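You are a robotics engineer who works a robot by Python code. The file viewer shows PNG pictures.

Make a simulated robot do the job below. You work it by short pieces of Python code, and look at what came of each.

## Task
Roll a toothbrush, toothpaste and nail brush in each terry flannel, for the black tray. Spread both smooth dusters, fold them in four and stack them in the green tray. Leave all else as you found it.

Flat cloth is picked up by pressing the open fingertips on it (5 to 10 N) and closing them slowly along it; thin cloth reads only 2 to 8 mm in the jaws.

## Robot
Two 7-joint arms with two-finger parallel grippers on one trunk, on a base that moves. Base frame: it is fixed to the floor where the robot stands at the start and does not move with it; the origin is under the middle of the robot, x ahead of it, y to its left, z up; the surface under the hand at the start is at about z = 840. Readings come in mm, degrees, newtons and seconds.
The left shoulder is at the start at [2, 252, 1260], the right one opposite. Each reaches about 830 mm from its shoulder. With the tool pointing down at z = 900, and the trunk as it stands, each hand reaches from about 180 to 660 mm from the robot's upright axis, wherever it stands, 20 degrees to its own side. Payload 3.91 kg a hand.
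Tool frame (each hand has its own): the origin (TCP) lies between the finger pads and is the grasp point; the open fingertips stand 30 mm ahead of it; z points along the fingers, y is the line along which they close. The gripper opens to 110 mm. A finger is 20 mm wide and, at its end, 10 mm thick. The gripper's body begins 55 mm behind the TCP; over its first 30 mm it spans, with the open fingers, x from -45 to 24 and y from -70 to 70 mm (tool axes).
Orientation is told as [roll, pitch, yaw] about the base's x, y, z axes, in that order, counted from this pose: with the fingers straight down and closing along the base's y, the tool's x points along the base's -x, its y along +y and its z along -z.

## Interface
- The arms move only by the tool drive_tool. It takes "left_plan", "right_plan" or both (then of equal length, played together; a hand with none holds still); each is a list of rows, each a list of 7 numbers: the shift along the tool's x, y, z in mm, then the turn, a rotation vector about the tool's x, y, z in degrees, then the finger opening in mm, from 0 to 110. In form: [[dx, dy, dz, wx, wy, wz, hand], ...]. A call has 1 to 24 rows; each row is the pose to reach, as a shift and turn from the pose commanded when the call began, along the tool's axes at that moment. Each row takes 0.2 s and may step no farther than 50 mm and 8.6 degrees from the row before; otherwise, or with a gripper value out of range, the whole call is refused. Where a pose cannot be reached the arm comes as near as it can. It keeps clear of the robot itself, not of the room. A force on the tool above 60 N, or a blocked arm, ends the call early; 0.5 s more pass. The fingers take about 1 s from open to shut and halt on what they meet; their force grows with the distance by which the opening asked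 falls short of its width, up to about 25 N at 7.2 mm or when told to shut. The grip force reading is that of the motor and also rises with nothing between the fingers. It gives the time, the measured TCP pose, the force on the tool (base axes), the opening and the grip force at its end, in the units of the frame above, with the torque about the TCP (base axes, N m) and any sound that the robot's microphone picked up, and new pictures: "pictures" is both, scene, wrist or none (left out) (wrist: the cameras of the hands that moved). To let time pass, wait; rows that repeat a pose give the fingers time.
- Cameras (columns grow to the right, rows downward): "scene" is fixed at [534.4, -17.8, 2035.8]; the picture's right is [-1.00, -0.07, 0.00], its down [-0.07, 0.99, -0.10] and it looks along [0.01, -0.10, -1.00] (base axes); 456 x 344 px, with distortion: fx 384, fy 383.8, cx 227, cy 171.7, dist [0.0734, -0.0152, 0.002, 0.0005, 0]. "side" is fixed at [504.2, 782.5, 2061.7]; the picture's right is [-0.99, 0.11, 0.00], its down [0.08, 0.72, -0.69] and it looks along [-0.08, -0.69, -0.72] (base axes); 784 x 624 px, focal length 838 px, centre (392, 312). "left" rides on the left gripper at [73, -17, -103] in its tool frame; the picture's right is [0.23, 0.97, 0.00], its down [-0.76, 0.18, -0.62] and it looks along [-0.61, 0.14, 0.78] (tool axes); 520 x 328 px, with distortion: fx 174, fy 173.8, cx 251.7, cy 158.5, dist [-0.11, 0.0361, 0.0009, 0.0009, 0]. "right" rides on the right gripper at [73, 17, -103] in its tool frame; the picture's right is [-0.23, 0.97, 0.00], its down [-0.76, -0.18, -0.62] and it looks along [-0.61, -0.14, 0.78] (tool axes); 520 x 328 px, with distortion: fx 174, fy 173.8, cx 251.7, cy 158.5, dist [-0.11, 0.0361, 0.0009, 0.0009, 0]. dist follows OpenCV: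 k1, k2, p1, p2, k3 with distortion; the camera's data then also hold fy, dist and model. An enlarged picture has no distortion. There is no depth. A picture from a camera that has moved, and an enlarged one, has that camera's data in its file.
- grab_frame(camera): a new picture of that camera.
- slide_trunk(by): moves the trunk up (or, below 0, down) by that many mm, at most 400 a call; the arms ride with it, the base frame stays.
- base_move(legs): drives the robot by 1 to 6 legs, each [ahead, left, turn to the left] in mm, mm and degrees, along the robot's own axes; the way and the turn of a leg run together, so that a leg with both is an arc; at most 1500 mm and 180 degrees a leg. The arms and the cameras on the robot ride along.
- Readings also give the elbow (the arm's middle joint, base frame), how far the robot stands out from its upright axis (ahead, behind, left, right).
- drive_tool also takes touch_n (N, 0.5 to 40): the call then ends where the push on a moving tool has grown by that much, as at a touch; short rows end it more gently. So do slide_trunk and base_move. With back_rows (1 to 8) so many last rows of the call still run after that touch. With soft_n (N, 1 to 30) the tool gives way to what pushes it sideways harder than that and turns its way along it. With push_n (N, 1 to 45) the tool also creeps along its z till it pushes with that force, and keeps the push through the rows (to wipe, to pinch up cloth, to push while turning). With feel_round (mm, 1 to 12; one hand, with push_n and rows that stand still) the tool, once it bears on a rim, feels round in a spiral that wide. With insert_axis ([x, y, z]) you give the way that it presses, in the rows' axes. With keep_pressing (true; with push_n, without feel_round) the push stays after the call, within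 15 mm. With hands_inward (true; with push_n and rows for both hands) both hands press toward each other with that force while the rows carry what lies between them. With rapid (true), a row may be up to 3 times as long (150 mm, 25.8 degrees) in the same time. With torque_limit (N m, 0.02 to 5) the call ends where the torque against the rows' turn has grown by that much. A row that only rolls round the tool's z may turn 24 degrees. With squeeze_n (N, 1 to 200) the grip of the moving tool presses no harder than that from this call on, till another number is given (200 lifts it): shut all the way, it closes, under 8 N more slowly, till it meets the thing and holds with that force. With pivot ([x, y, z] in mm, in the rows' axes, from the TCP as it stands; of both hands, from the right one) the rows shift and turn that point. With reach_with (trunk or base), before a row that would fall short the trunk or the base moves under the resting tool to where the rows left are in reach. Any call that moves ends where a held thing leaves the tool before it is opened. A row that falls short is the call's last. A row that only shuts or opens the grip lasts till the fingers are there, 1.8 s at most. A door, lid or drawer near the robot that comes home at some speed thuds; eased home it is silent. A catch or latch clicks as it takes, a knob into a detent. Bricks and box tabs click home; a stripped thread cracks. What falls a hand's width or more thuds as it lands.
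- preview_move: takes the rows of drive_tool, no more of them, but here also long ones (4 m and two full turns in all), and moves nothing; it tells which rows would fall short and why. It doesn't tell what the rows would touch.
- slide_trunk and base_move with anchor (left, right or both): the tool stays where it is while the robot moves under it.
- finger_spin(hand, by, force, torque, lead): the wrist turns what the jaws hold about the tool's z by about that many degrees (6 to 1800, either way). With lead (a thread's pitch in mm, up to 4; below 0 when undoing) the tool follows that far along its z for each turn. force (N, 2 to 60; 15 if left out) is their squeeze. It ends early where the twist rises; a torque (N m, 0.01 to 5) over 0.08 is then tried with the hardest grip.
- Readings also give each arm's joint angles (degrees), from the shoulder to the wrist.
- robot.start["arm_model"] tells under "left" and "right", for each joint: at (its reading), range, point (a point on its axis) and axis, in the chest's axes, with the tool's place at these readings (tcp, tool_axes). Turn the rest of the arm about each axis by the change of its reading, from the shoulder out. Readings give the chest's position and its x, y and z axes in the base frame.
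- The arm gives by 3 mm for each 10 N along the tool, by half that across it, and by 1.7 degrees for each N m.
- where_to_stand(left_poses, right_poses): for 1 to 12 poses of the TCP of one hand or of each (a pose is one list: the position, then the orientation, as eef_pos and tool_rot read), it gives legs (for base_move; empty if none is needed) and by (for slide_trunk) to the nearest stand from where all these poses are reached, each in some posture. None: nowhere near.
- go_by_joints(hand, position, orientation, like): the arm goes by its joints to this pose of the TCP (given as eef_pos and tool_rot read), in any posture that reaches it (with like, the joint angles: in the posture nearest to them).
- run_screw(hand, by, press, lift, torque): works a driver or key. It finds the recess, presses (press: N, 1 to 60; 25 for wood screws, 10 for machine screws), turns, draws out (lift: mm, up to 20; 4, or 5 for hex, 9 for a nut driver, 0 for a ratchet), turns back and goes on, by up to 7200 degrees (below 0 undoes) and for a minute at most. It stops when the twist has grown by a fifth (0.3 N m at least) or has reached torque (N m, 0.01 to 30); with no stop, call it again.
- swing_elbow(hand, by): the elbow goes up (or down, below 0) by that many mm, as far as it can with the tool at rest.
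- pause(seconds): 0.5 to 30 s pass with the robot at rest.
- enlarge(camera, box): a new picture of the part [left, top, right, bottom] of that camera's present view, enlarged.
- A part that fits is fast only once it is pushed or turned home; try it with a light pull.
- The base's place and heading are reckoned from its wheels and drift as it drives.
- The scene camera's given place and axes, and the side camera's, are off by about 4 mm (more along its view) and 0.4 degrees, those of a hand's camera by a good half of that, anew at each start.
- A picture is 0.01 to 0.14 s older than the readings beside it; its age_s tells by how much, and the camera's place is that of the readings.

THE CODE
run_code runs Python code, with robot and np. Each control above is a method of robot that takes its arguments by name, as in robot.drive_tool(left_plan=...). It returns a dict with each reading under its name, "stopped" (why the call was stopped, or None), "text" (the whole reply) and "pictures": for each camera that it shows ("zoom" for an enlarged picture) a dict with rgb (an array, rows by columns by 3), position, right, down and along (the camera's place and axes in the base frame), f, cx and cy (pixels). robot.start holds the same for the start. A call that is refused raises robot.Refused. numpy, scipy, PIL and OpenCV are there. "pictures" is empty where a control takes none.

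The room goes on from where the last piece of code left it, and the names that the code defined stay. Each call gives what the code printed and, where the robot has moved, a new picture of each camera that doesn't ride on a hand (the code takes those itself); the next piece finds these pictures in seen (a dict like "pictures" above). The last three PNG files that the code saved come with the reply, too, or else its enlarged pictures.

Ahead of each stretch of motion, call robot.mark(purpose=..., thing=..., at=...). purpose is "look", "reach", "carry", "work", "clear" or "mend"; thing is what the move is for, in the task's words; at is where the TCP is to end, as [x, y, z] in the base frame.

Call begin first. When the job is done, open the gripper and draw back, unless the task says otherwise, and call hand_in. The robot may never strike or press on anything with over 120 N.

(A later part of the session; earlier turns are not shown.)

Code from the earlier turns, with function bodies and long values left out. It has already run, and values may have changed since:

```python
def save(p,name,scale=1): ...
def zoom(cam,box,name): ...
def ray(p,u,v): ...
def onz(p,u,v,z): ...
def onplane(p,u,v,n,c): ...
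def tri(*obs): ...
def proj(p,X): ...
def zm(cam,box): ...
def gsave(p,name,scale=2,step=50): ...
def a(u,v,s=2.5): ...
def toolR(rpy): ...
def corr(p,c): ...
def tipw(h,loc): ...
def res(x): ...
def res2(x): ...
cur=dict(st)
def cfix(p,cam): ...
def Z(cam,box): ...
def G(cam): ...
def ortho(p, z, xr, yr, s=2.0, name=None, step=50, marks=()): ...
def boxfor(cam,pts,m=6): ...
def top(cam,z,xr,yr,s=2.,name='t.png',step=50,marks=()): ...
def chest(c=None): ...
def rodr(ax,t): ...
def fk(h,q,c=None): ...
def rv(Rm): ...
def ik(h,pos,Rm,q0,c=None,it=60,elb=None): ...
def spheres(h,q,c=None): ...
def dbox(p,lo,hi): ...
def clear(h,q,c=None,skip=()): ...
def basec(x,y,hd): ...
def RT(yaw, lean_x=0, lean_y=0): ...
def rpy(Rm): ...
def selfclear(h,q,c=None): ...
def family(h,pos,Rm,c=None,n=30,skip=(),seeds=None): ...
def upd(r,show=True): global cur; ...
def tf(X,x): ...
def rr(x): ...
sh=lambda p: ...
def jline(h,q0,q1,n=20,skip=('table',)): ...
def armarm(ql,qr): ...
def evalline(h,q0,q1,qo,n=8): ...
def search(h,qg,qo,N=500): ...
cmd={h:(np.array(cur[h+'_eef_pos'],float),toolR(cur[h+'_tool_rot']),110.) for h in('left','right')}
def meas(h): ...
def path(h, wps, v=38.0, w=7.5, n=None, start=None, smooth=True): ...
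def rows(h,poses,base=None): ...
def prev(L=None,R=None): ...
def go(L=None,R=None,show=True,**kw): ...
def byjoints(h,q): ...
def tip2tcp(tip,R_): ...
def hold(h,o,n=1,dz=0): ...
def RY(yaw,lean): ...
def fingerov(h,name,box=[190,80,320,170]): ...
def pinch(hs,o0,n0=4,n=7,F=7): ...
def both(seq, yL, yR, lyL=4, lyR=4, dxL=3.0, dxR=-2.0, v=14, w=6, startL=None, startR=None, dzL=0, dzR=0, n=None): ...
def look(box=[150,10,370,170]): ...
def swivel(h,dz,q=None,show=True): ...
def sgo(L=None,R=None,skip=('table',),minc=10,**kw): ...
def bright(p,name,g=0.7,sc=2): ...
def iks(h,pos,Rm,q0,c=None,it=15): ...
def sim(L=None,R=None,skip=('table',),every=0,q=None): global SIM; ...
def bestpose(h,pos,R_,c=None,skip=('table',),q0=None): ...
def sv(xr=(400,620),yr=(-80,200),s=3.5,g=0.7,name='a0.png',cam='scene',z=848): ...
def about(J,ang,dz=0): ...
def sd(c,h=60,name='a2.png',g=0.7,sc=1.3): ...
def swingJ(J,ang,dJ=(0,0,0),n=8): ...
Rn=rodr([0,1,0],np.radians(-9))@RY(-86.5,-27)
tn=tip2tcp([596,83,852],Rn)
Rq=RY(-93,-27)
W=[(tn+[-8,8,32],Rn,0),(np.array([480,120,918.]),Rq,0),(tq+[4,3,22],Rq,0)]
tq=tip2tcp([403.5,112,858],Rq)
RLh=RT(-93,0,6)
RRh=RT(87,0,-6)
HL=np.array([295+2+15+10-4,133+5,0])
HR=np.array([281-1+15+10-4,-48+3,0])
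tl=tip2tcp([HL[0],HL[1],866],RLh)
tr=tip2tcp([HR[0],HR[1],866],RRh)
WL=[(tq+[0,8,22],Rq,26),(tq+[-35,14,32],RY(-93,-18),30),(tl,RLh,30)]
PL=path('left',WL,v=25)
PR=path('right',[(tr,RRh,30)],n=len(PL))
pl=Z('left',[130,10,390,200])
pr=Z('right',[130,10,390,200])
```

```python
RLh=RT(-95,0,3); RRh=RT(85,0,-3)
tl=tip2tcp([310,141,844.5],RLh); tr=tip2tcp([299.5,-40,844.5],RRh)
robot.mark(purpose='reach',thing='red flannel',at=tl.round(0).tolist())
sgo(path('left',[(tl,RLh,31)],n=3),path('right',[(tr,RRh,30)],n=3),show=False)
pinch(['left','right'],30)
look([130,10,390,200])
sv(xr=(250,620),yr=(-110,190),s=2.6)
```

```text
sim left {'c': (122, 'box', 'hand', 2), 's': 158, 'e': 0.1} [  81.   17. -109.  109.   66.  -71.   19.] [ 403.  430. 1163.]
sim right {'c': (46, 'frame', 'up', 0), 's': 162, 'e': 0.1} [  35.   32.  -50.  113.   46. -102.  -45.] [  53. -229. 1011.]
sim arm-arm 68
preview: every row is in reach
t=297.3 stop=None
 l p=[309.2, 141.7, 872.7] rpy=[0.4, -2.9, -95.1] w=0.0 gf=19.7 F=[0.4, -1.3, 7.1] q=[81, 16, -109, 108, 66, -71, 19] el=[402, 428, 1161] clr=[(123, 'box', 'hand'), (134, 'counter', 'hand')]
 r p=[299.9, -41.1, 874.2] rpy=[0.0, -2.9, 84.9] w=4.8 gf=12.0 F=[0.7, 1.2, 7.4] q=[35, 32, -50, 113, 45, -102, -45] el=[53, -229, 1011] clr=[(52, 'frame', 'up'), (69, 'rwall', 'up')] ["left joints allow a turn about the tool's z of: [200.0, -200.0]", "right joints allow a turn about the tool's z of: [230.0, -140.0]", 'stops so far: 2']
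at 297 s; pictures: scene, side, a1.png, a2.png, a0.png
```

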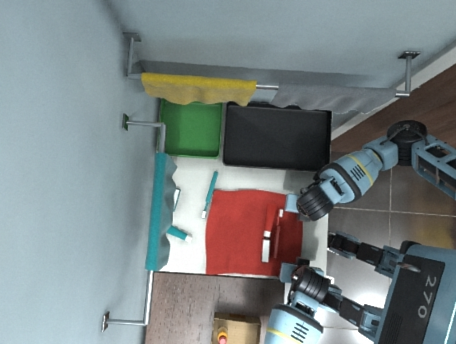

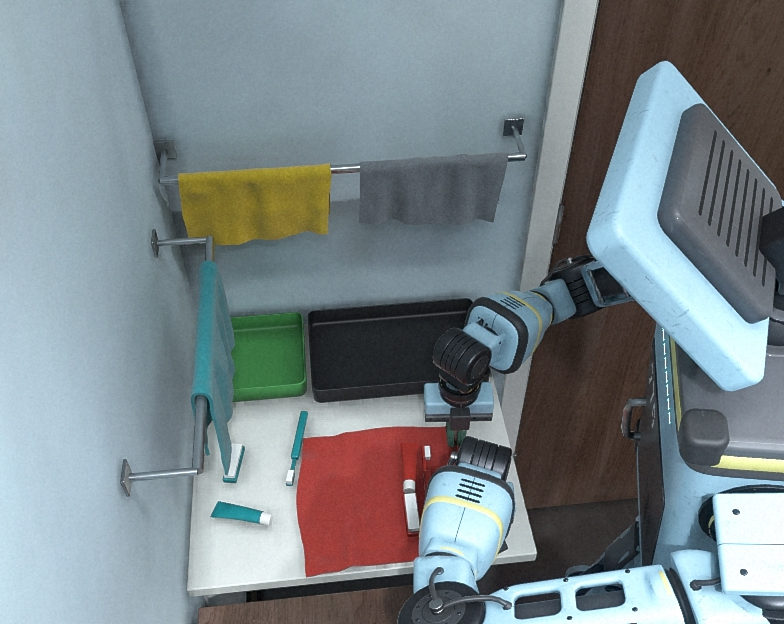

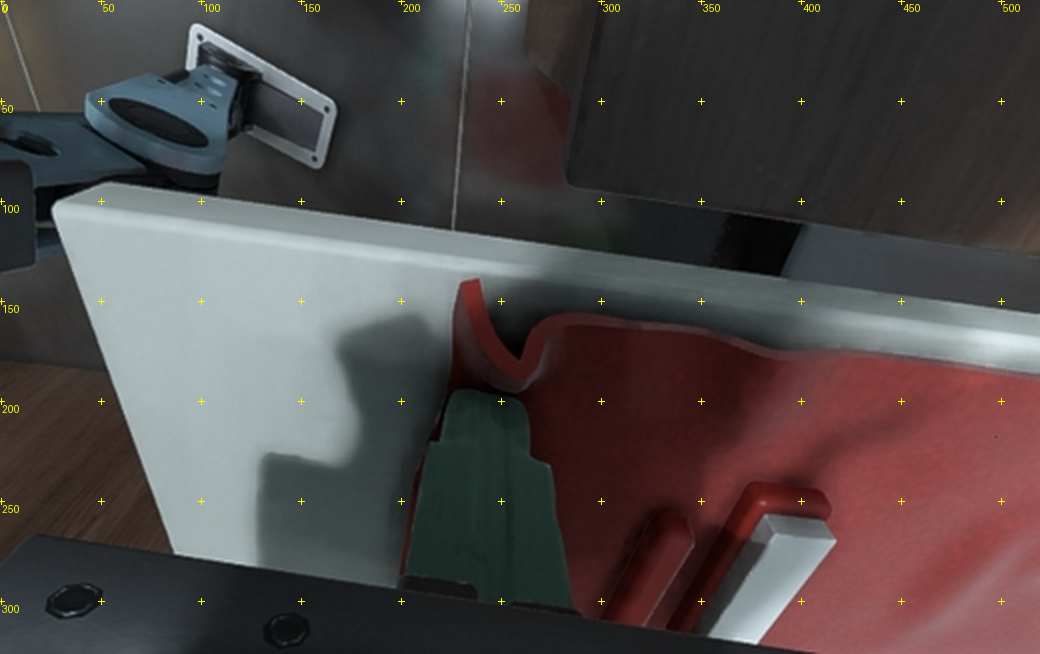

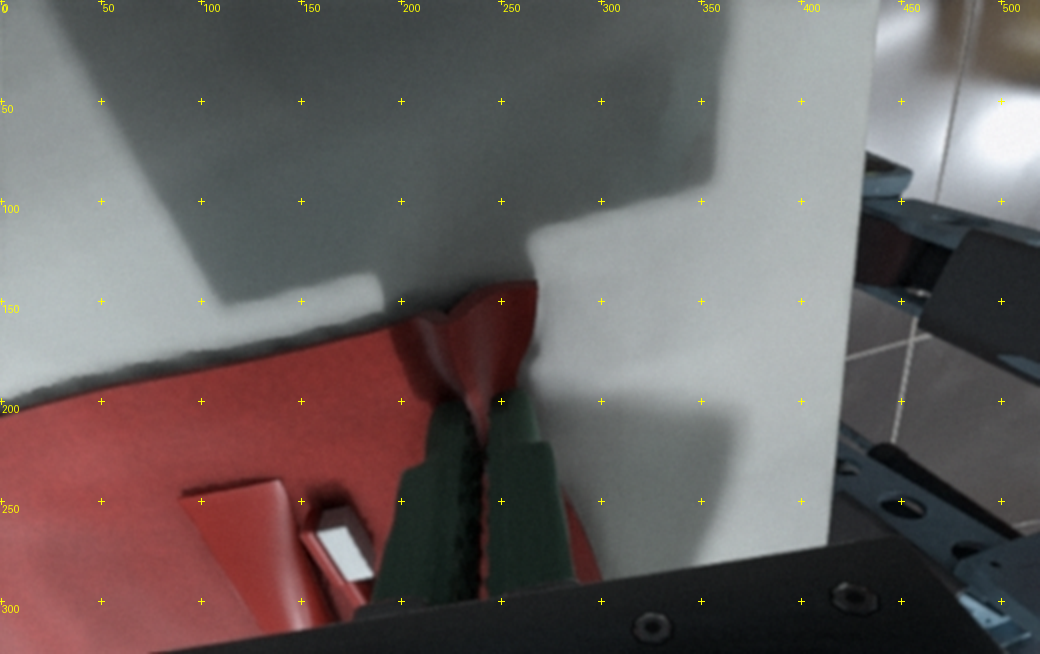

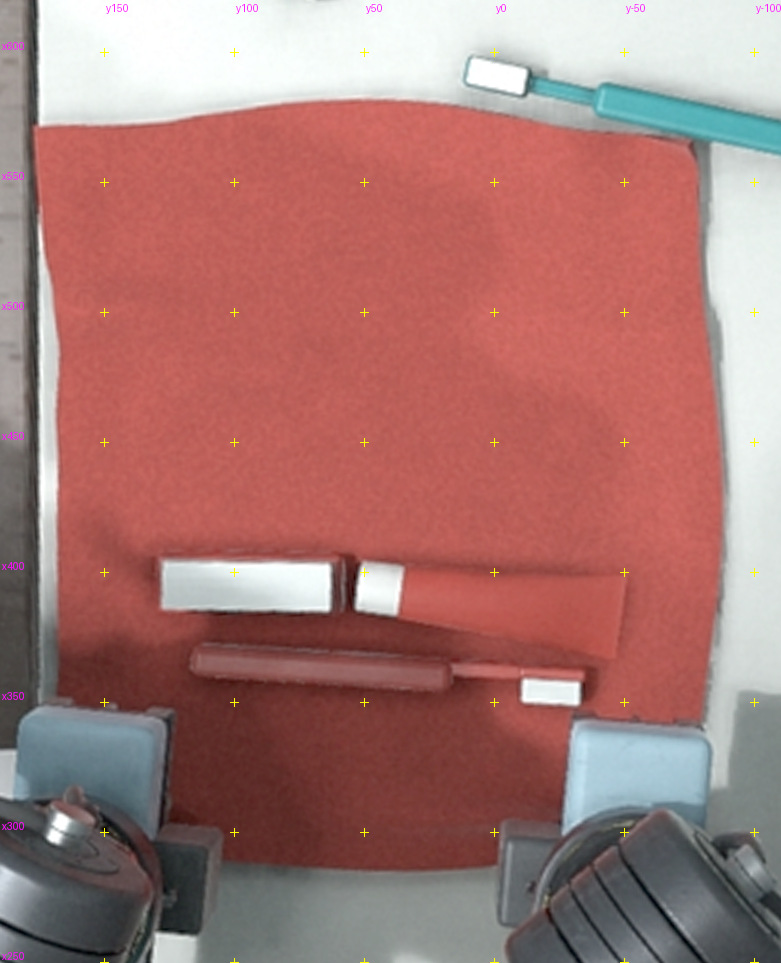

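```python
for h in cmd: cmd[h]=(meas(h)[0]+[0,0,-2.9],meas(h)[1],0.)
cl,cr=cmd['left'],cmd['right']
robot.mark(purpose='work',thing='red flannel',at=(cl[0]+[4,0,22]).round(0).tolist())
sgo(path('left',[(cl[0]+[4,0,22],cl[1],0)],n=3),path('right',[(cr[0]+[4,0,22],cr[1],0)],n=3))
look([130,10,390,200])
```

```text
sim left {'c': (124, 'box', 'hand', 0), 's': 158, 'e': 0.1} [  83.   17. -108.  110.   68.  -72.   19.] [ 405.  432. 1172.]
sim right {'c': (41, 'frame', 'up', 2), 's': 162, 'e': 0.3} [  39.   33.  -52.  114.   49. -102.  -42.] [  65. -239. 1025.]
sim arm-arm 66
preview: every row is in reach
t=298.3 stop=stopped in row 3 (left hand): the held thing left the tool; the commanded pose is now the measured one
 l p=[313.5, 142.6, 892.0] rpy=[0.3, -2.7, -95.1] w=0.0 gf=19.2 F=[-0.2, 0.0, 0.0] q=[82, 17, -108, 110, 68, -73, 19] el=[405, 432, 1172] clr=[(131, 'box', 'hand'), (152, 'counter', 'hand')]
 r p=[304.0, -41.8, 893.6] rpy=[0.2, -2.8, 84.8] w=4.8 gf=11.3 F=[-0.4, 0.1, 0.1] q=[38, 32, -50, 114, 48, -104, -43] el=[64, -235, 1021] clr=[(46, 'frame', 'up'), (64, 'rwall', 'up')] ["left joints allow a turn about the tool's z of: [200.0, -190.0]", "right joints allow a turn about the tool's z of: [220.0, -140.0]", 'stops so far: 2', 'stopped in row 3 (left hand): the held thing left the tool; the commanded pose is now the measured one']
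at 298 s; pictures: scene, side, a1.png, a2.png
```

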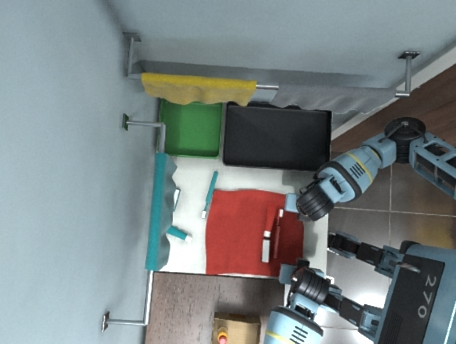

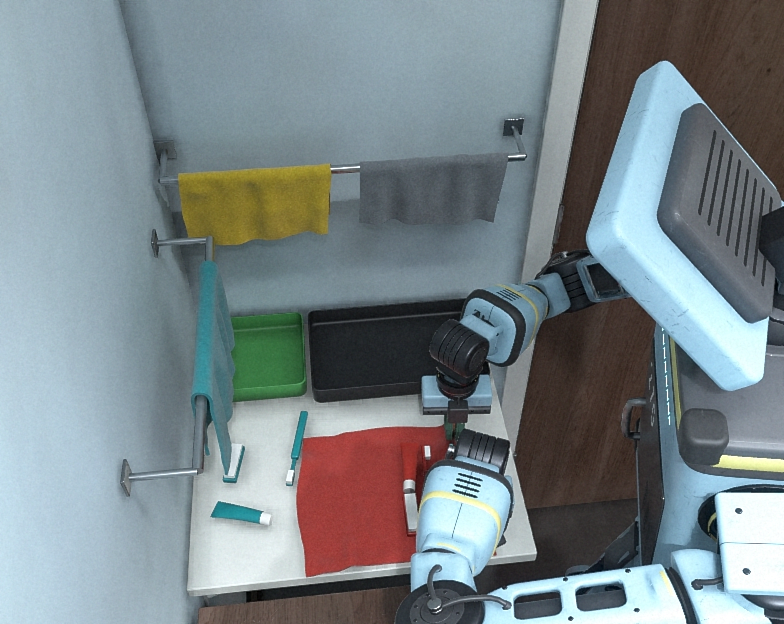

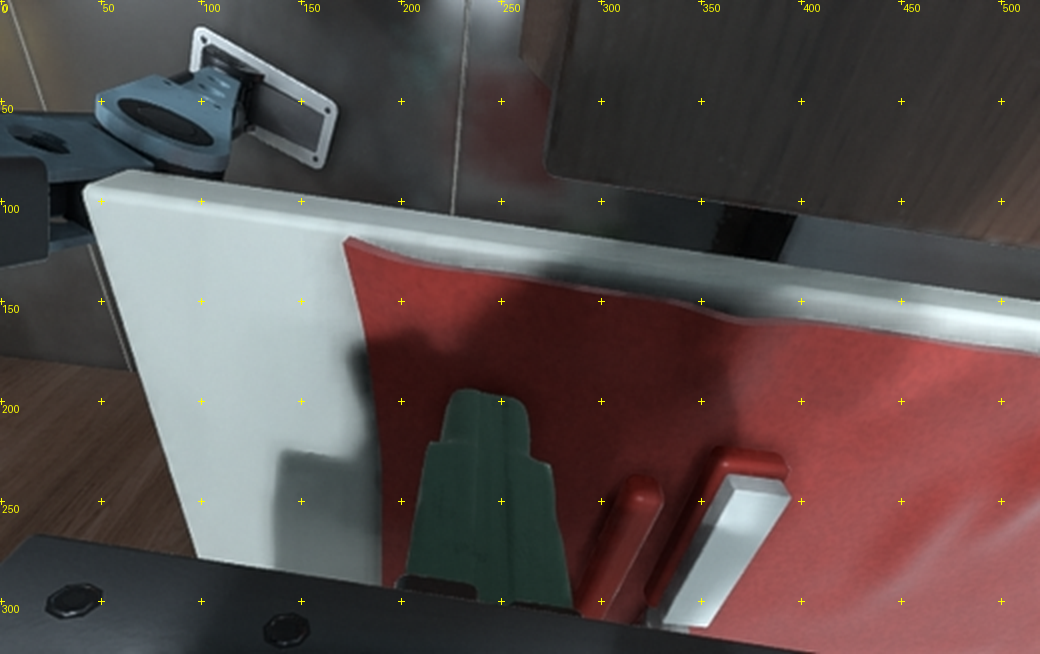

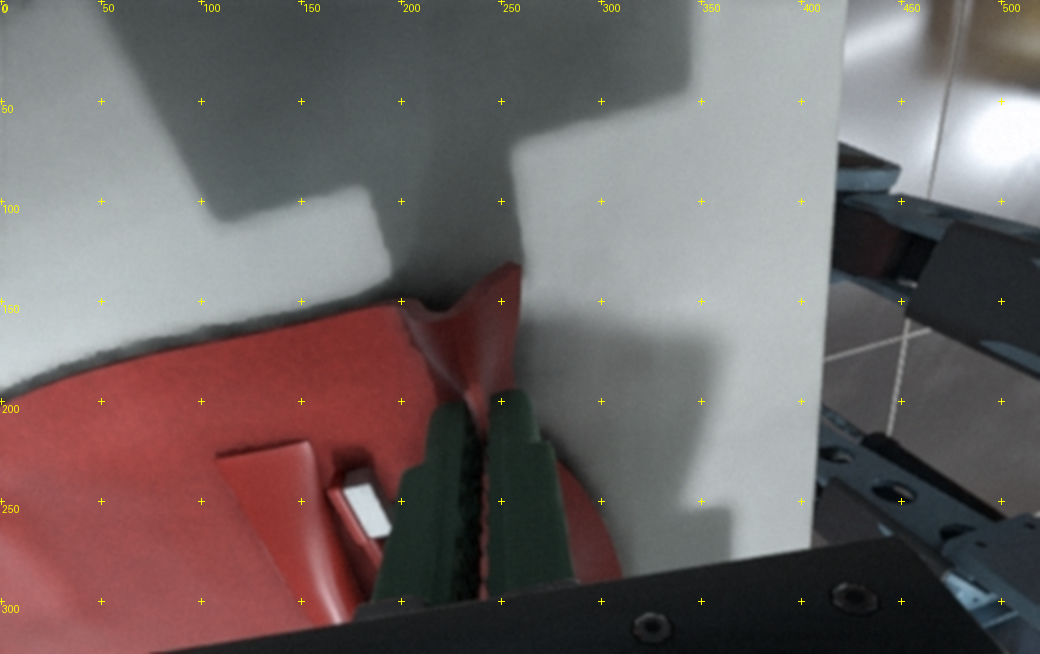

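```python
pl=Z('left',[130,10,390,200])
for uv in [(344,240),(365,330),(377,420),(382,520)]: print('L',onz(pl,*a(*uv,2),843).round(1))
for h in cmd: cmd[h]=meas(h)+(0.,)
hx=onz(pl,*a(377,420,2),843)[0]
tl=tip2tcp([hx+7+17,132,844.5],RLh); print(tl)
robot.mark(purpose='mend',thing='red flannel',at=tl.round(0).tolist())
sgo([(tl+[0,4,18],RLh,20),(tl+[0,0,14],RLh,34),(tl+[0,0,7],RLh,34),(tl,RLh,34)],show=False)
pinch(['left'],34)
look([130,10,390,200])
```

```text
L [273.  178.3 843. ]
L [277.9 155.8 843. ]
L [281.2 127.2 843. ]
L [282.9  85.3 843. ]
[305.15242356 133.57007869 874.45888604]
sim left {'c': (130, 'box', 'hand', 3), 's': 155, 'e': 0.1} [  80.   15. -108.  108.   66.  -71.   20.] [ 401.  421. 1159.]
sim arm-arm 58
preview: every row is in reach
t=302.9 stop=None
 l p=[305.9, 132.7, 872.4] rpy=[0.5, -3.3, -95.1] w=4.8 gf=12.7 F=[-0.2, -0.7, 7.1] q=[80, 15, -108, 108, 65, -71, 20] el=[400, 422, 1157] clr=[(128, 'box', 'hand'), (136, 'counter', 'hand')]
 r p=[303.7, -41.7, 893.6] rpy=[0.2, -2.8, 84.9] w=4.8 gf=10.7 F=[-0.2, 0.2, -0.1] q=[38, 32, -50, 114, 48, -104, -43] el=[64, -235, 1021] clr=[(46, 'frame', 'up'), (64, 'rwall', 'up')] ["left joints allow a turn about the tool's z of: [200.0, -200.0]", 'stops so far: 2']
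at 303 s; pictures: scene, side, a1.png, a2.png
```

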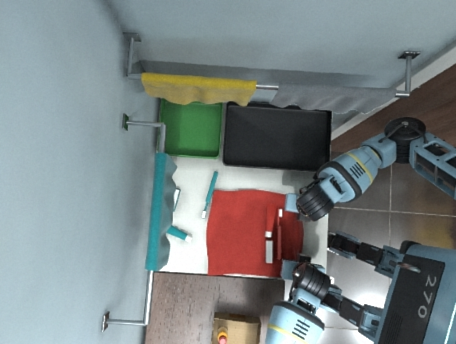

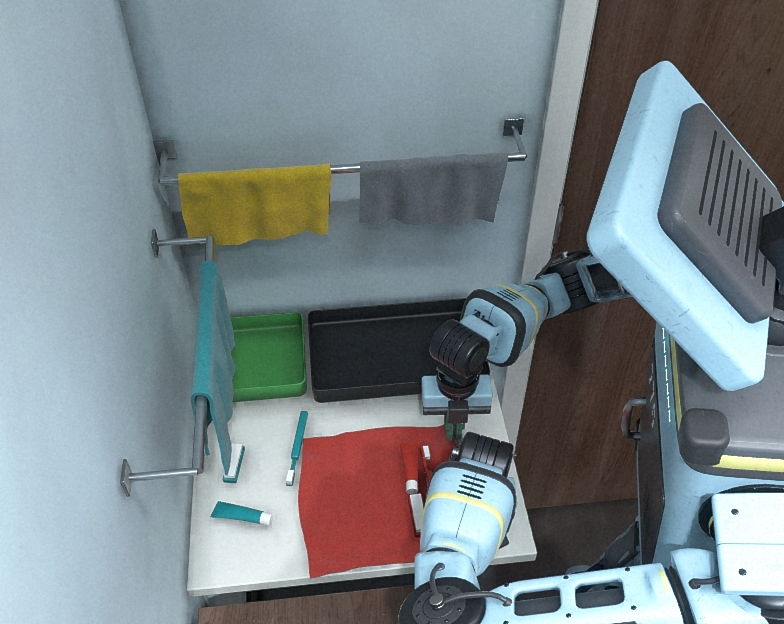

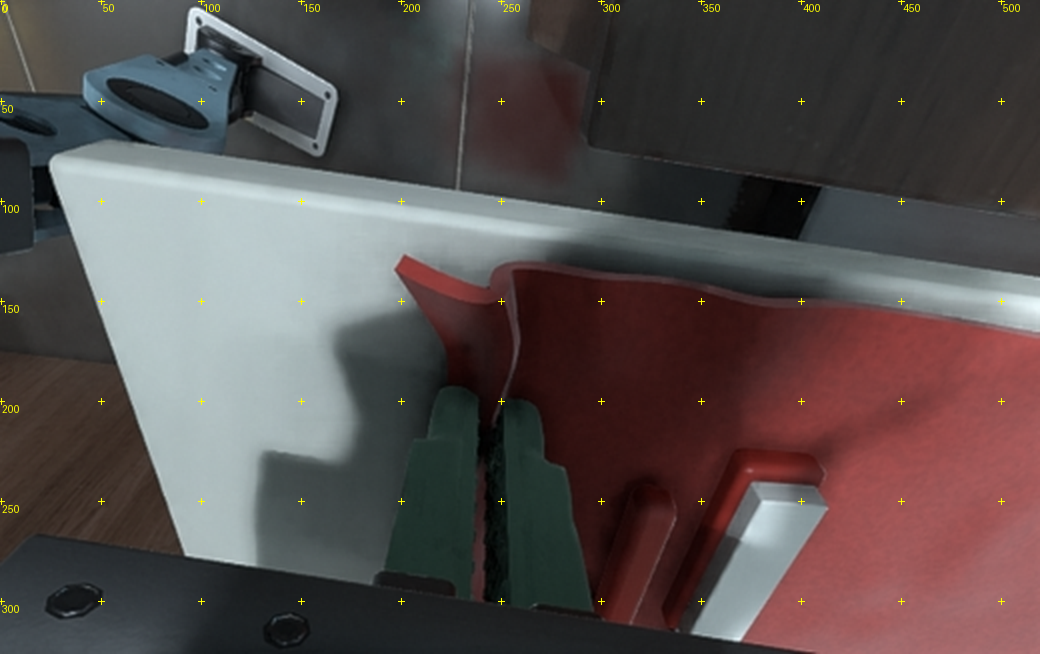

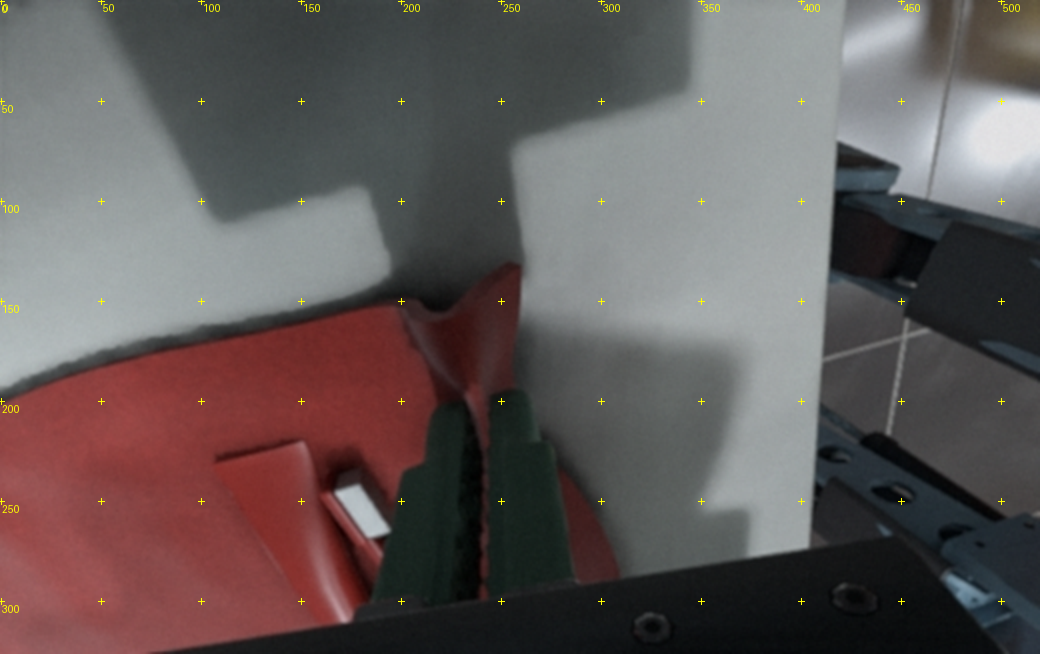

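```python
sv(xr=(260,440),yr=(-110,190),s=3.3)
print(cur['left_eef_pos'],cur['right_eef_pos'])
```

```text
[305.9, 132.7, 872.4] [303.7, -41.7, 893.6]
at 303 s; pictures: a0.png
```

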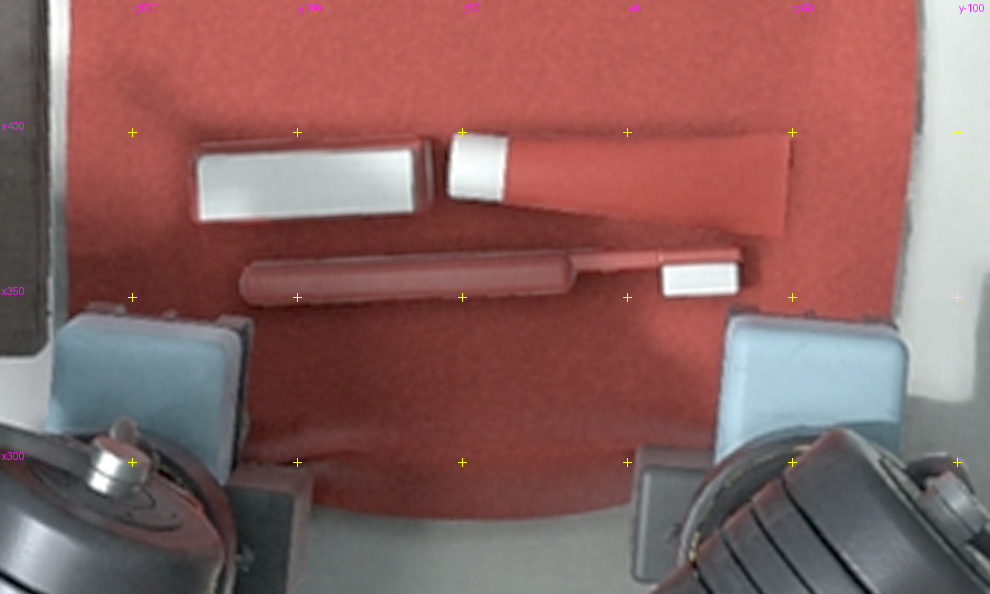

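```python
cmd['left']=(meas('left')[0]+[0,0,-2.9],meas('left')[1],0.)
def arc(h,seq,y,yaw,ly,dx=0,dz=0):
    W=[]
    for x,z,ln,o in seq:
        R_=RT(yaw,ln,ly); W.append((tip2tcp([x+dx,y,z+dz],R_),R_,o))
    return W
for m in (1,0.7,0.45):
    seq=[(311,869,0,0),(326,888,6*m,0),(350,899,15*m,0),(378,897,26*m,0),(398,884,35*m,0),(405,876,38*m,0)]
    WL=arc('left',seq,133,-92,4,1); WR=arc('right',seq,-41,88,-4,-1)
    n=12; PL=path('left',WL,n=n); PR=path('right',WR,n=n)
    print(m); sim(PL,PR)
```

```text
1
sim left {'c': (38, 'teal', 'wrist', 11), 's': 158, 'e': 0} [ 76.  12. -93.  59. 112. -88. -31.] [ 392.  402. 1142.]
sim right {'c': (-7, 'grey', 'up', 6), 's': 140, 'e': 0} [  81.    2. -105.   32.  109. -104.  -72.] [ 256. -105. 1161.]
sim arm-arm 67
0.7
sim left {'c': (74, 'teal', 'wrist', 11), 's': 158, 'e': 0.2} [ 79.  16. -95.  73. 103. -80. -22.] [ 400.  426. 1156.]
sim right {'c': (2, 'grey', 'up', 8), 's': 164, 'e': 0.1} [  72.   14.  -79.   58.   84. -103.  -59.] [ 221. -170. 1130.]
sim arm-arm 66
0.45
sim left {'c': (108, 'teal', 'wrist', 11), 's': 158, 'e': 0.2} [ 81.  18. -98.  82.  94. -75. -13.] [ 404.  438. 1168.]
sim right {'c': (19, 'grey', 'up', 8), 's': 169, 'e': 0.2} [  64.   19.  -66.   72.   70. -103.  -55.] [ 191. -191. 1097.]
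sim arm-arm 65
at 303 s; pictures: none, as the robot has not moved
```

```python
for m,ly in ((0.45,-12),(0.6,-14),(0.6,-22),(0.8,-25),(0.3,-8)):
    seq=[(311,869,0,0),(326,888,4*m,0),(350,899,12*m,0),(378,897,24*m,0),(398,884,34*m,0),(405,876,38*m,0)]
    WR=[]
    for i,s in enumerate(seq): WR+=arc('right',[s],-41,88,-3+(ly+3)*min(1,(i+1)/4),-1)
    PR=path('right',WR,n=12)
    print(m,ly); sim(None,PR)
```

```text
0.45 -12
sim right {'c': (38, 'frame', 'up', 3), 's': 167, 'e': 0.2} [  60.   20.  -58.   71.   70. -104.  -59.] [ 177. -193. 1081.]
sim arm-arm 67
0.6 -14
sim right {'c': (28, 'grey', 'up', 10), 's': 167, 'e': 0} [  64.   18.  -64.   63.   78. -103.  -61.] [ 194. -187. 1098.]
sim arm-arm 68
0.6 -22
sim right {'c': (40, 'frame', 'up', 1), 's': 166, 'e': 0} [  61.   19.  -57.   62.   80. -103.  -63.] [ 182. -190. 1085.]
sim arm-arm 70
0.8 -25
sim right {'c': (25, 'grey', 'up', 10), 's': 165, 'e': 0} [  67.   16.  -67.   49.   92. -103.  -66.] [ 206. -179. 1110.]
sim arm-arm 73
0.3 -8
sim right {'c': (39, 'frame', 'up', 3), 's': 166, 'e': 0.1} [  57.   21.  -55.   79.   63. -104.  -57.] [ 165. -195. 1068.]
sim arm-arm 65
at 303 s; pictures: none, as the robot has not moved
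```

```python
def seqm(m): return [(311,869,0,0),(326,888,4*m,0),(350,899,12*m,0),(378,897,24*m,0),(398,885,34*m,0),(405,877,38*m,0)]
WL=arc('left',seqm(0.8),133,-92,4,1); WR=[]
for i,s in enumerate(seqm(0.6)): WR+=arc('right',[s],-41,88,-3-15*min(1,(i+1)/4),-1)
# left first catches up with the right's height
PL=path('left',WL[:1],n=2)+path('left',WL[1:],n=10,start=WL[0]); PR=path('right',WR[:1],n=2)+path('right',WR[1:],n=10,start=WR[0])
robot.mark(purpose='work',thing='red flannel',at=WL[-1][0].round(0).tolist())
sgo(PL,PR)
look([110,10,410,230])
p=Z('side',boxfor('side',[[x,y,843] for x in (280,520) for y in (-110,180)]));bright(p,'a0.png',0.7,1.3)
```

```text
sim left {'c': (61, 'teal', 'wrist', 11), 's': 158, 'e': 0.2} [ 78.  15. -94.  68. 106. -82. -25.] [ 398.  420. 1152.]
sim right {'c': (34, 'grey', 'up', 10), 's': 167, 'e': 0} [  63.   19.  -60.   63.   79. -103.  -62.] [ 188. -189. 1091.]
sim arm-arm 69
preview: every row is in reach
t=305.8 stop=None
 l p=[420.5, 135.6, 902.9] rpy=[-30.3, -4.1, -89.6] w=4.5 gf=12.1 F=[-0.3, -0.8, 0.4] q=[77, 15, -93, 69, 105, -83, -24] el=[397, 421, 1149] clr=[(62, 'teal', 'wrist'), (103, 'box', 'hand')]
 r p=[415.2, -50.7, 904.9] rpy=[24.1, -15.8, 81.0] w=4.5 gf=11.4 F=[0.0, -0.1, 0.5] q=[61, 18, -57, 63, 77, -105, -62] el=[186, -187, 1086] clr=[(41, 'grey', 'up'), (86, 'trays', 'hand')] ["left joints allow a turn about the tool's z of: [140.0, -220.0]", "right joints allow a turn about the tool's z of: [230.0, -110.0]", 'stops so far: 2']
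at 306 s; pictures: scene, side, a1.png, a2.png, a0.png
```

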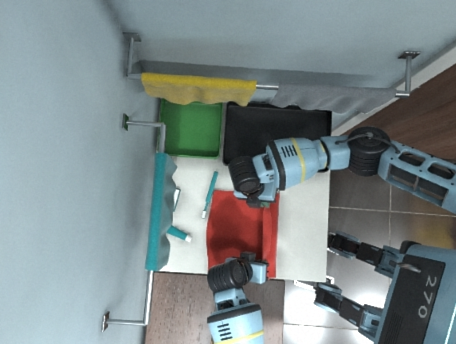

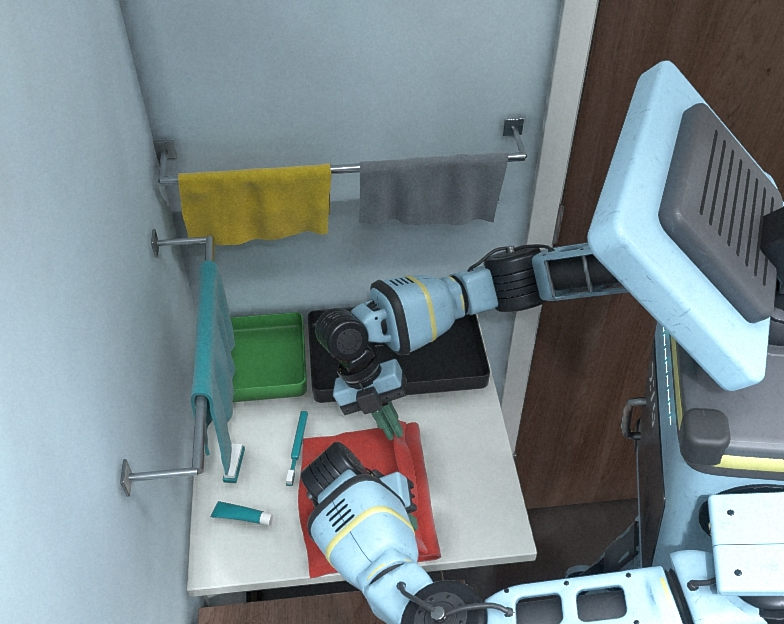

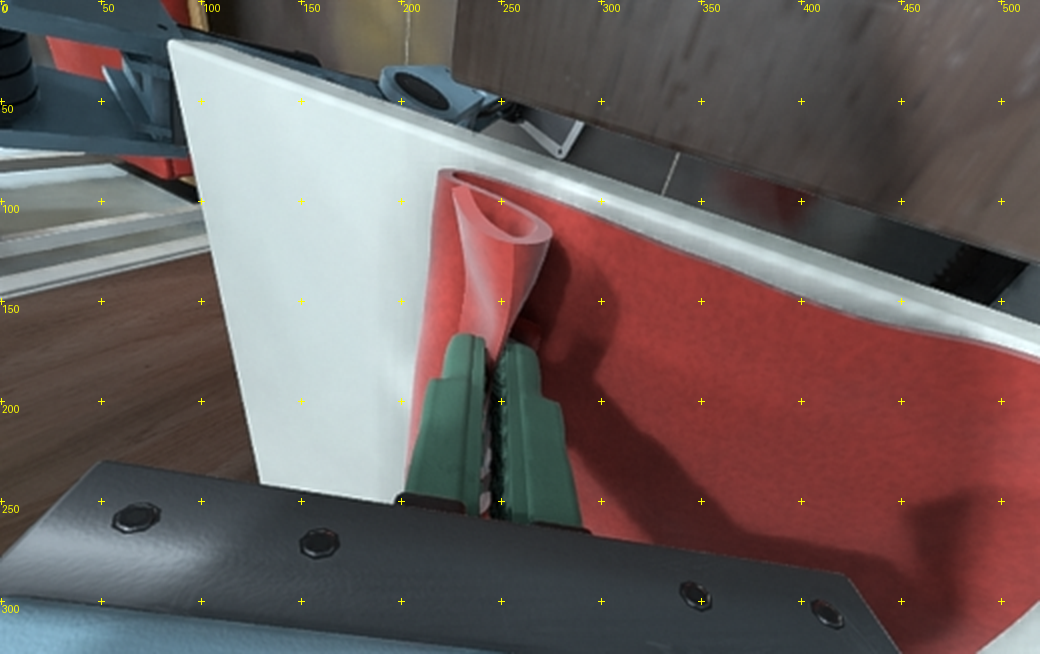

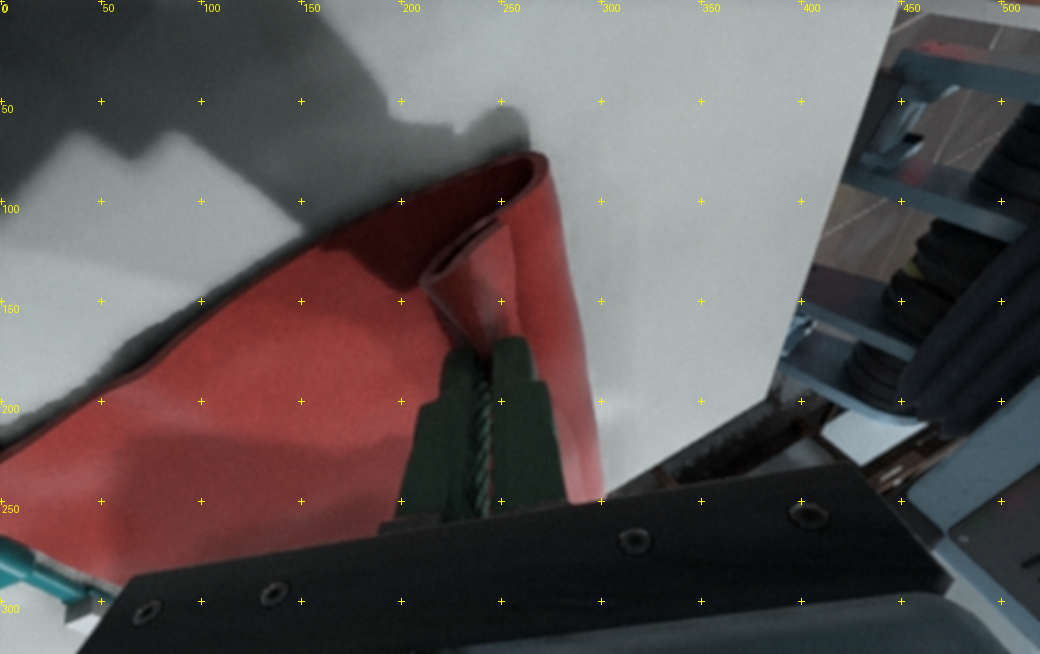

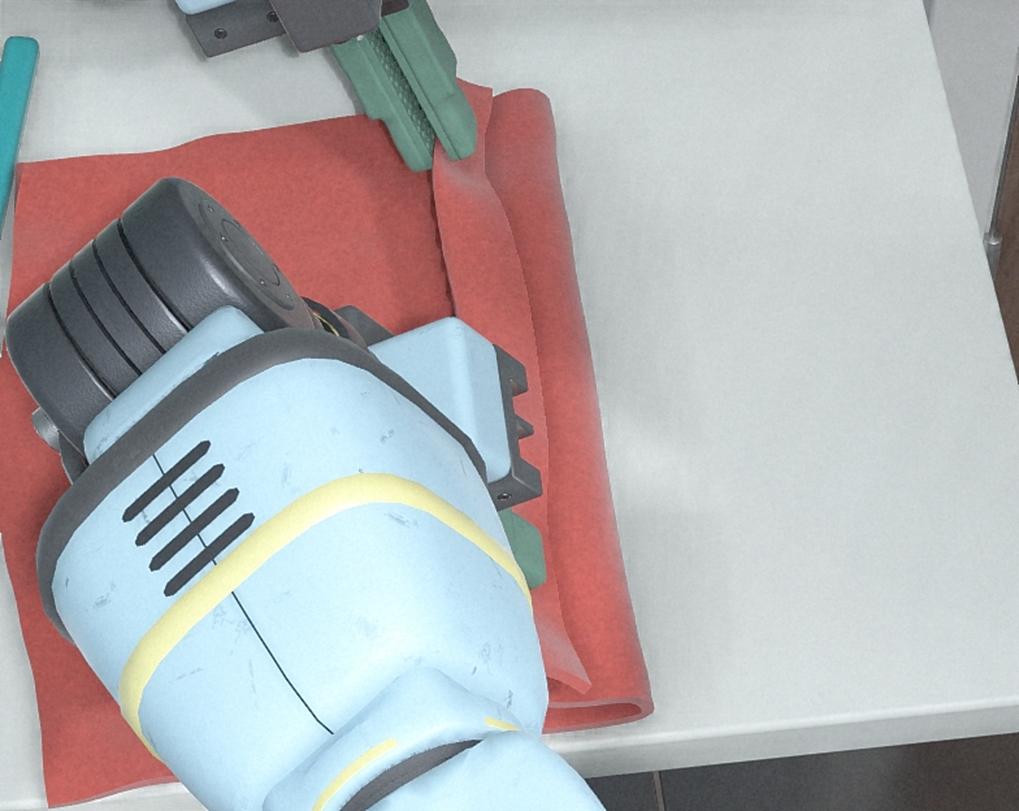

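```python
WL=arc('left',[(411,877,30,16),(416,877,30,22),(445,876,26,26)],133,-92,4,1)
WR=arc('right',[(411,877,23,16),(416,877,23,22),(445,876,18,26)],-41,88,-18,-1)
PL=WL[:2]+path('left',WL[2:],n=3,start=WL[1]); PR=WR[:2]+path('right',WR[2:],n=3,start=WR[1])
WL2=arc('left',[(480,888,10,30),(520,880,-3,32)],133,-90,4,1); WR2=arc('right',[(480,888,6,30)],-41,90,-12,-1)+arc('right',[(520,880,-3,32)],-41,90,-6,-1)
PL+=path('left',WL2,n=4,start=WL[-1]); PR+=path('right',WR2,n=4,start=WR[-1])
robot.mark(purpose='clear',thing='red flannel',at=WL2[-1][0].round(0).tolist())
sgo(PL,PR)
look([110,10,410,230])
sv(xr=(300,620),yr=(-110,200),s=2.8)
```

```text
sim left {'c': (37, 'teal', 'wrist', 4), 's': 165, 'e': 0.1} [  85.   16. -101.   74.   81.  -69.  -14.] [ 409.  426. 1189.]
sim right {'c': (40, 'grey', 'up', 6), 's': 157, 'e': 0.3} [ 67.  13. -62.  59.  60. -86. -67.] [ 215. -161. 1111.]
sim arm-arm 76
preview: every row is in reach
t=308.6 stop=None
 l p=[518.8, 135.1, 910.1] rpy=[2.8, -4.0, -90.1] w=31.0 gf=0.0 F=[-0.4, -0.7, 0.0] q=[86, 16, -102, 75, 82, -69, -13] el=[410, 426, 1192] clr=[(69, 'teal', 'wrist'), (115, 'box', 'hand')]
 r p=[517.7, -44.1, 911.5] rpy=[-3.2, -5.9, 90.3] w=32.2 gf=0.1 F=[0.1, -0.1, 0.5] q=[67, 13, -62, 60, 59, -86, -67] el=[215, -162, 1109] clr=[(50, 'grey', 'up'), (70, 'teal', 'wrist')] ["left joints allow a turn about the tool's z of: [160.0, -190.0]", "right joints allow a turn about the tool's z of: [270.0, -110.0]", 'stops so far: 2']
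at 309 s; pictures: scene, side, a1.png, a2.png, a0.png
```

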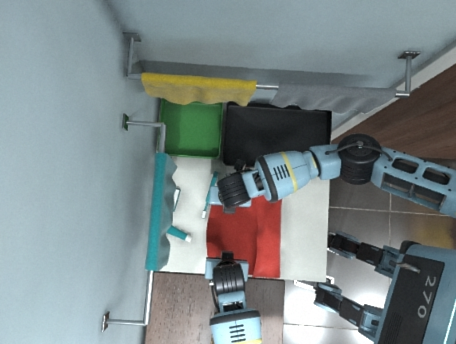

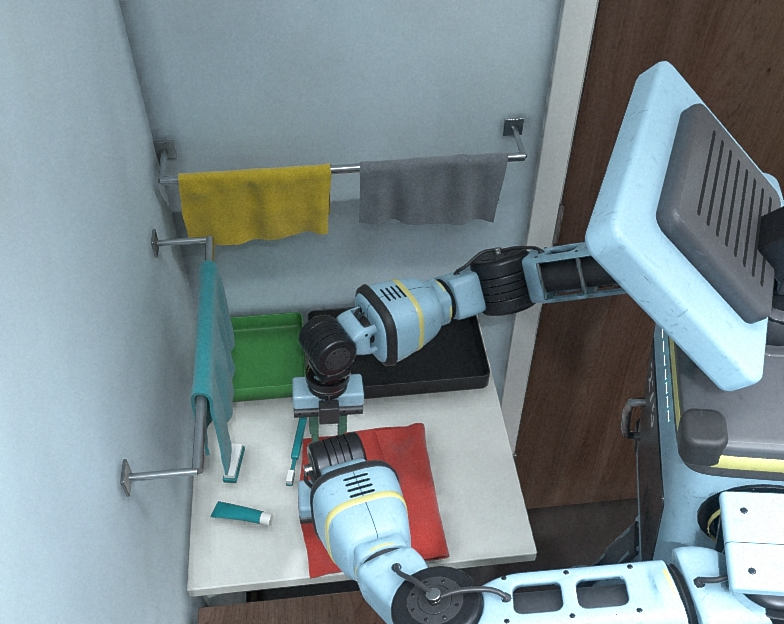

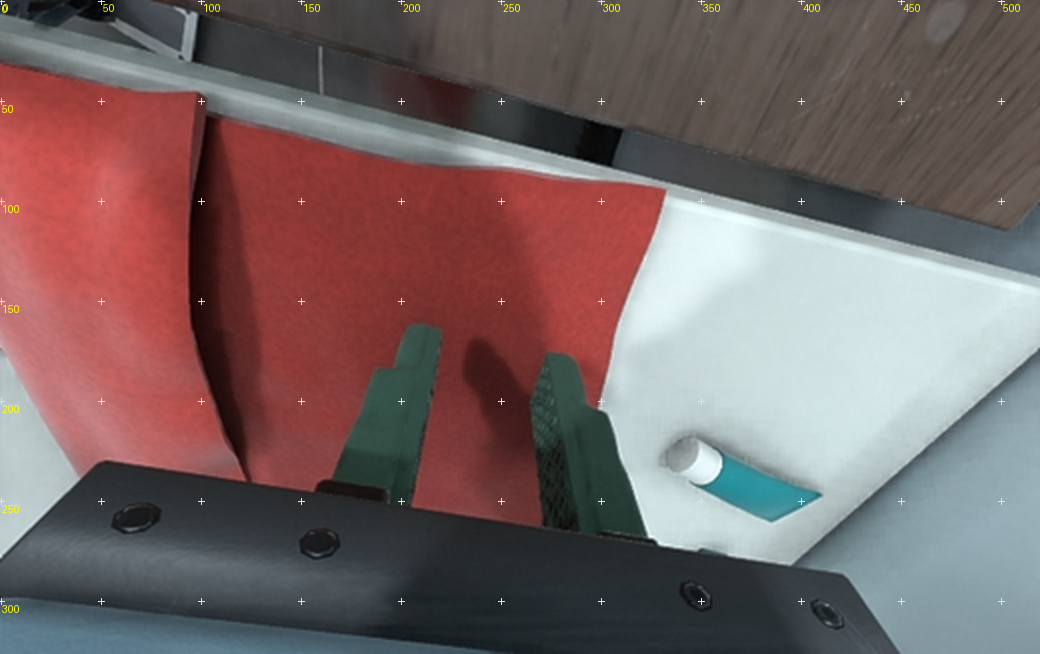

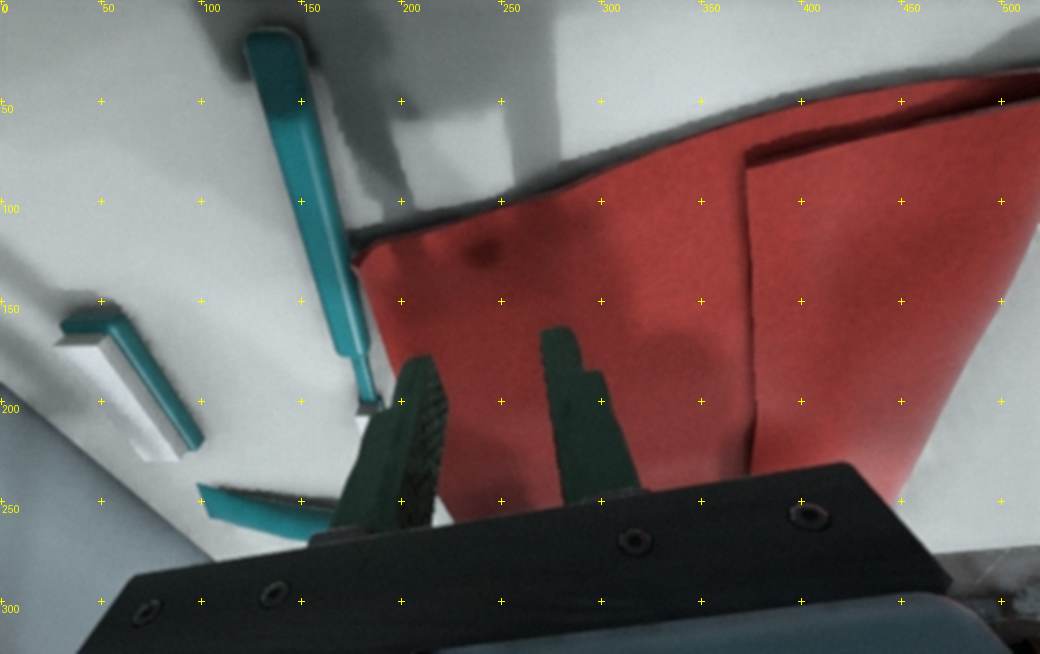

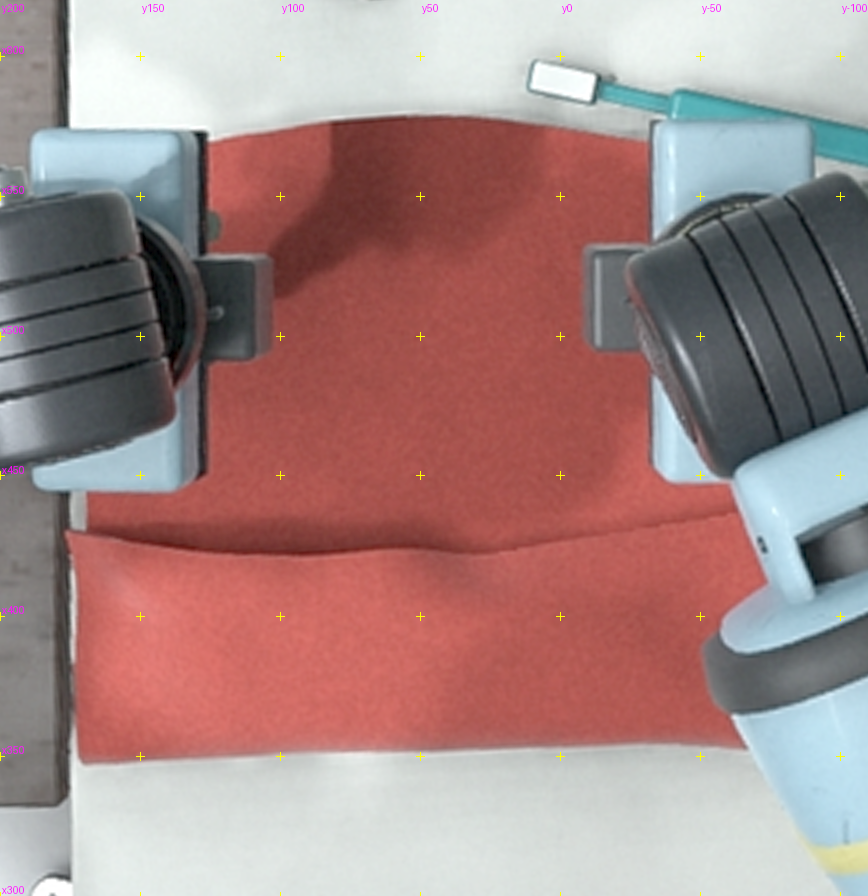

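```python
pl=Z('left',[110,10,410,230]); pr=Z('right',[110,10,410,230])
for uv in [(665,190),(640,265),(615,340),(601,405)]: print('L',onz(pl,*a(*uv,2),843).round(1))
for uv in [(360,262),(378,310),(397,355),(440,500)]: print('R',onz(pr,*a(*uv,2),843).round(1))
for uv in [(365,350),(377,400)]: print('Rbrush',onz(pr,*a(*uv,2),845).round(1))
bright(Z('left',[60,0,260,130]),'a1.png',0.7,1.5)
p=Z('side',boxfor('side',[[x,y,850] for x in (330,460) for y in (120,190)]));bright(p,'a0.png',0.7,1.0)
```

```text
L [566.6 186.2 843. ]
L [569.1 161.9 843. ]
L [572.2 131.8 843. ]
L [578.9  99.7 843. ]
R [564.1 -67.9 843. ]
R [565.4 -49.2 843. ]
R [565.9 -28.5 843. ]
R [578.   66.1 843. ]
Rbrush [576.8 -34.6 845. ]
Rbrush [582.5  -9.3 845. ]
at 309 s; pictures: a1.png, a0.png
```

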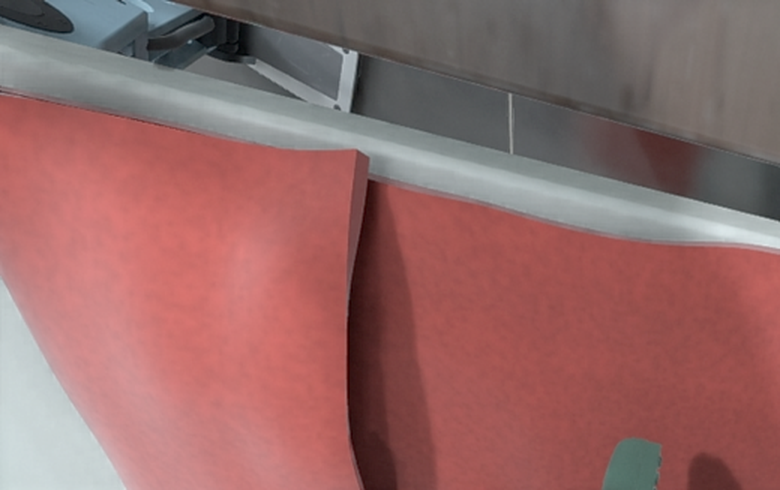

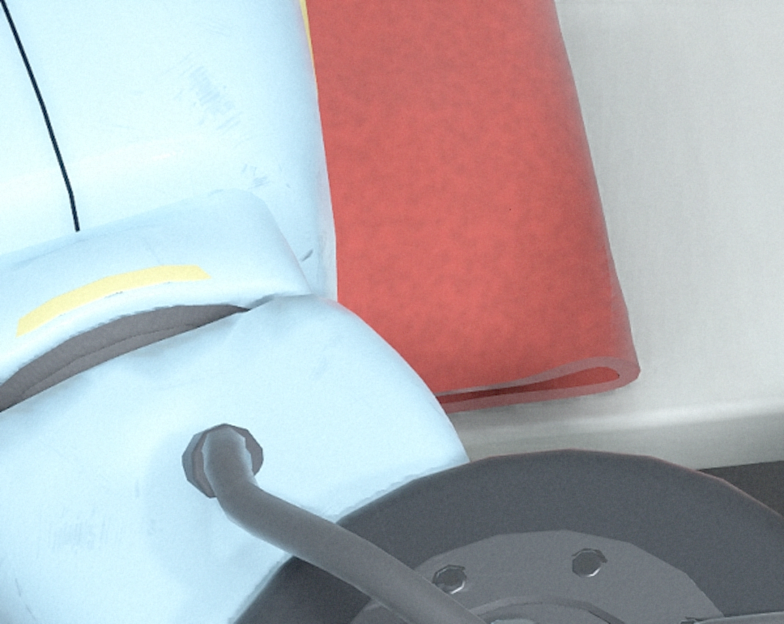

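```python
for h in cmd: print(h,(cmd[h][0]-meas(h)[0]).round(1))
RLh=RT(-84,0,3); RRh=RT(89,0,-3)
tl=tip2tcp([548,133,844.5],RLh); tr=tip2tcp([542,-33,845],RRh)
robot.mark(purpose='reach',thing='red flannel',at=tl.round(0).tolist())
sgo(path('left',[(tl+[-3,0,14],RLh,35),(tl,RLh,35)],n=4),path('right',[(tr+[-3,0,14],RRh,35),(tr,RRh,34)],n=4),show=False)
pinch(['left','right'],34)
look([130,10,390,200])
sv(xr=(300,620),yr=(-110,200),s=2.8)
```

```text
left [ 0.6 -0.  -0.2]
right [-0.3 -0.  -1.7]
sim left {'c': (30, 'teal', 'wrist', 3), 's': 162, 'e': 0.3} [  82.   11. -101.   58.   85.  -68.  -19.] [ 401.  395. 1168.]
sim right {'c': (35, 'teal', 'wrist', 3), 's': 132, 'e': 0} [ 70.   1. -64.  36.  58. -81. -74.] [ 244.  -99. 1124.]
sim arm-arm 53
preview: every row is in reach
t=313.5 stop=None
 l p=[546.8, 134.8, 872.5] rpy=[-0.1, -2.9, -84.0] w=5.0 gf=12.8 F=[-2.0, 0.3, 8.2] q=[81, 11, -100, 58, 84, -68, -19] el=[400, 395, 1165] clr=[(32, 'teal', 'wrist'), (91, 'box', 'hand')]
 r p=[542.0, -33.5, 872.1] rpy=[-0.1, -2.9, 89.2] w=4.8 gf=13.0 F=[-0.5, -0.7, 5.7] q=[70, 0, -64, 34, 57, -81, -76] el=[245, -94, 1124] clr=[(35, 'teal', 'wrist'), (84, 'trays', 'hand')] ["left joints allow a turn about the tool's z of: [150.0, -190.0]", "right joints allow a turn about the tool's z of: [260.0, -100.0]", 'stops so far: 2']
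at 314 s; pictures: scene, side, a1.png, a2.png, a0.png
```

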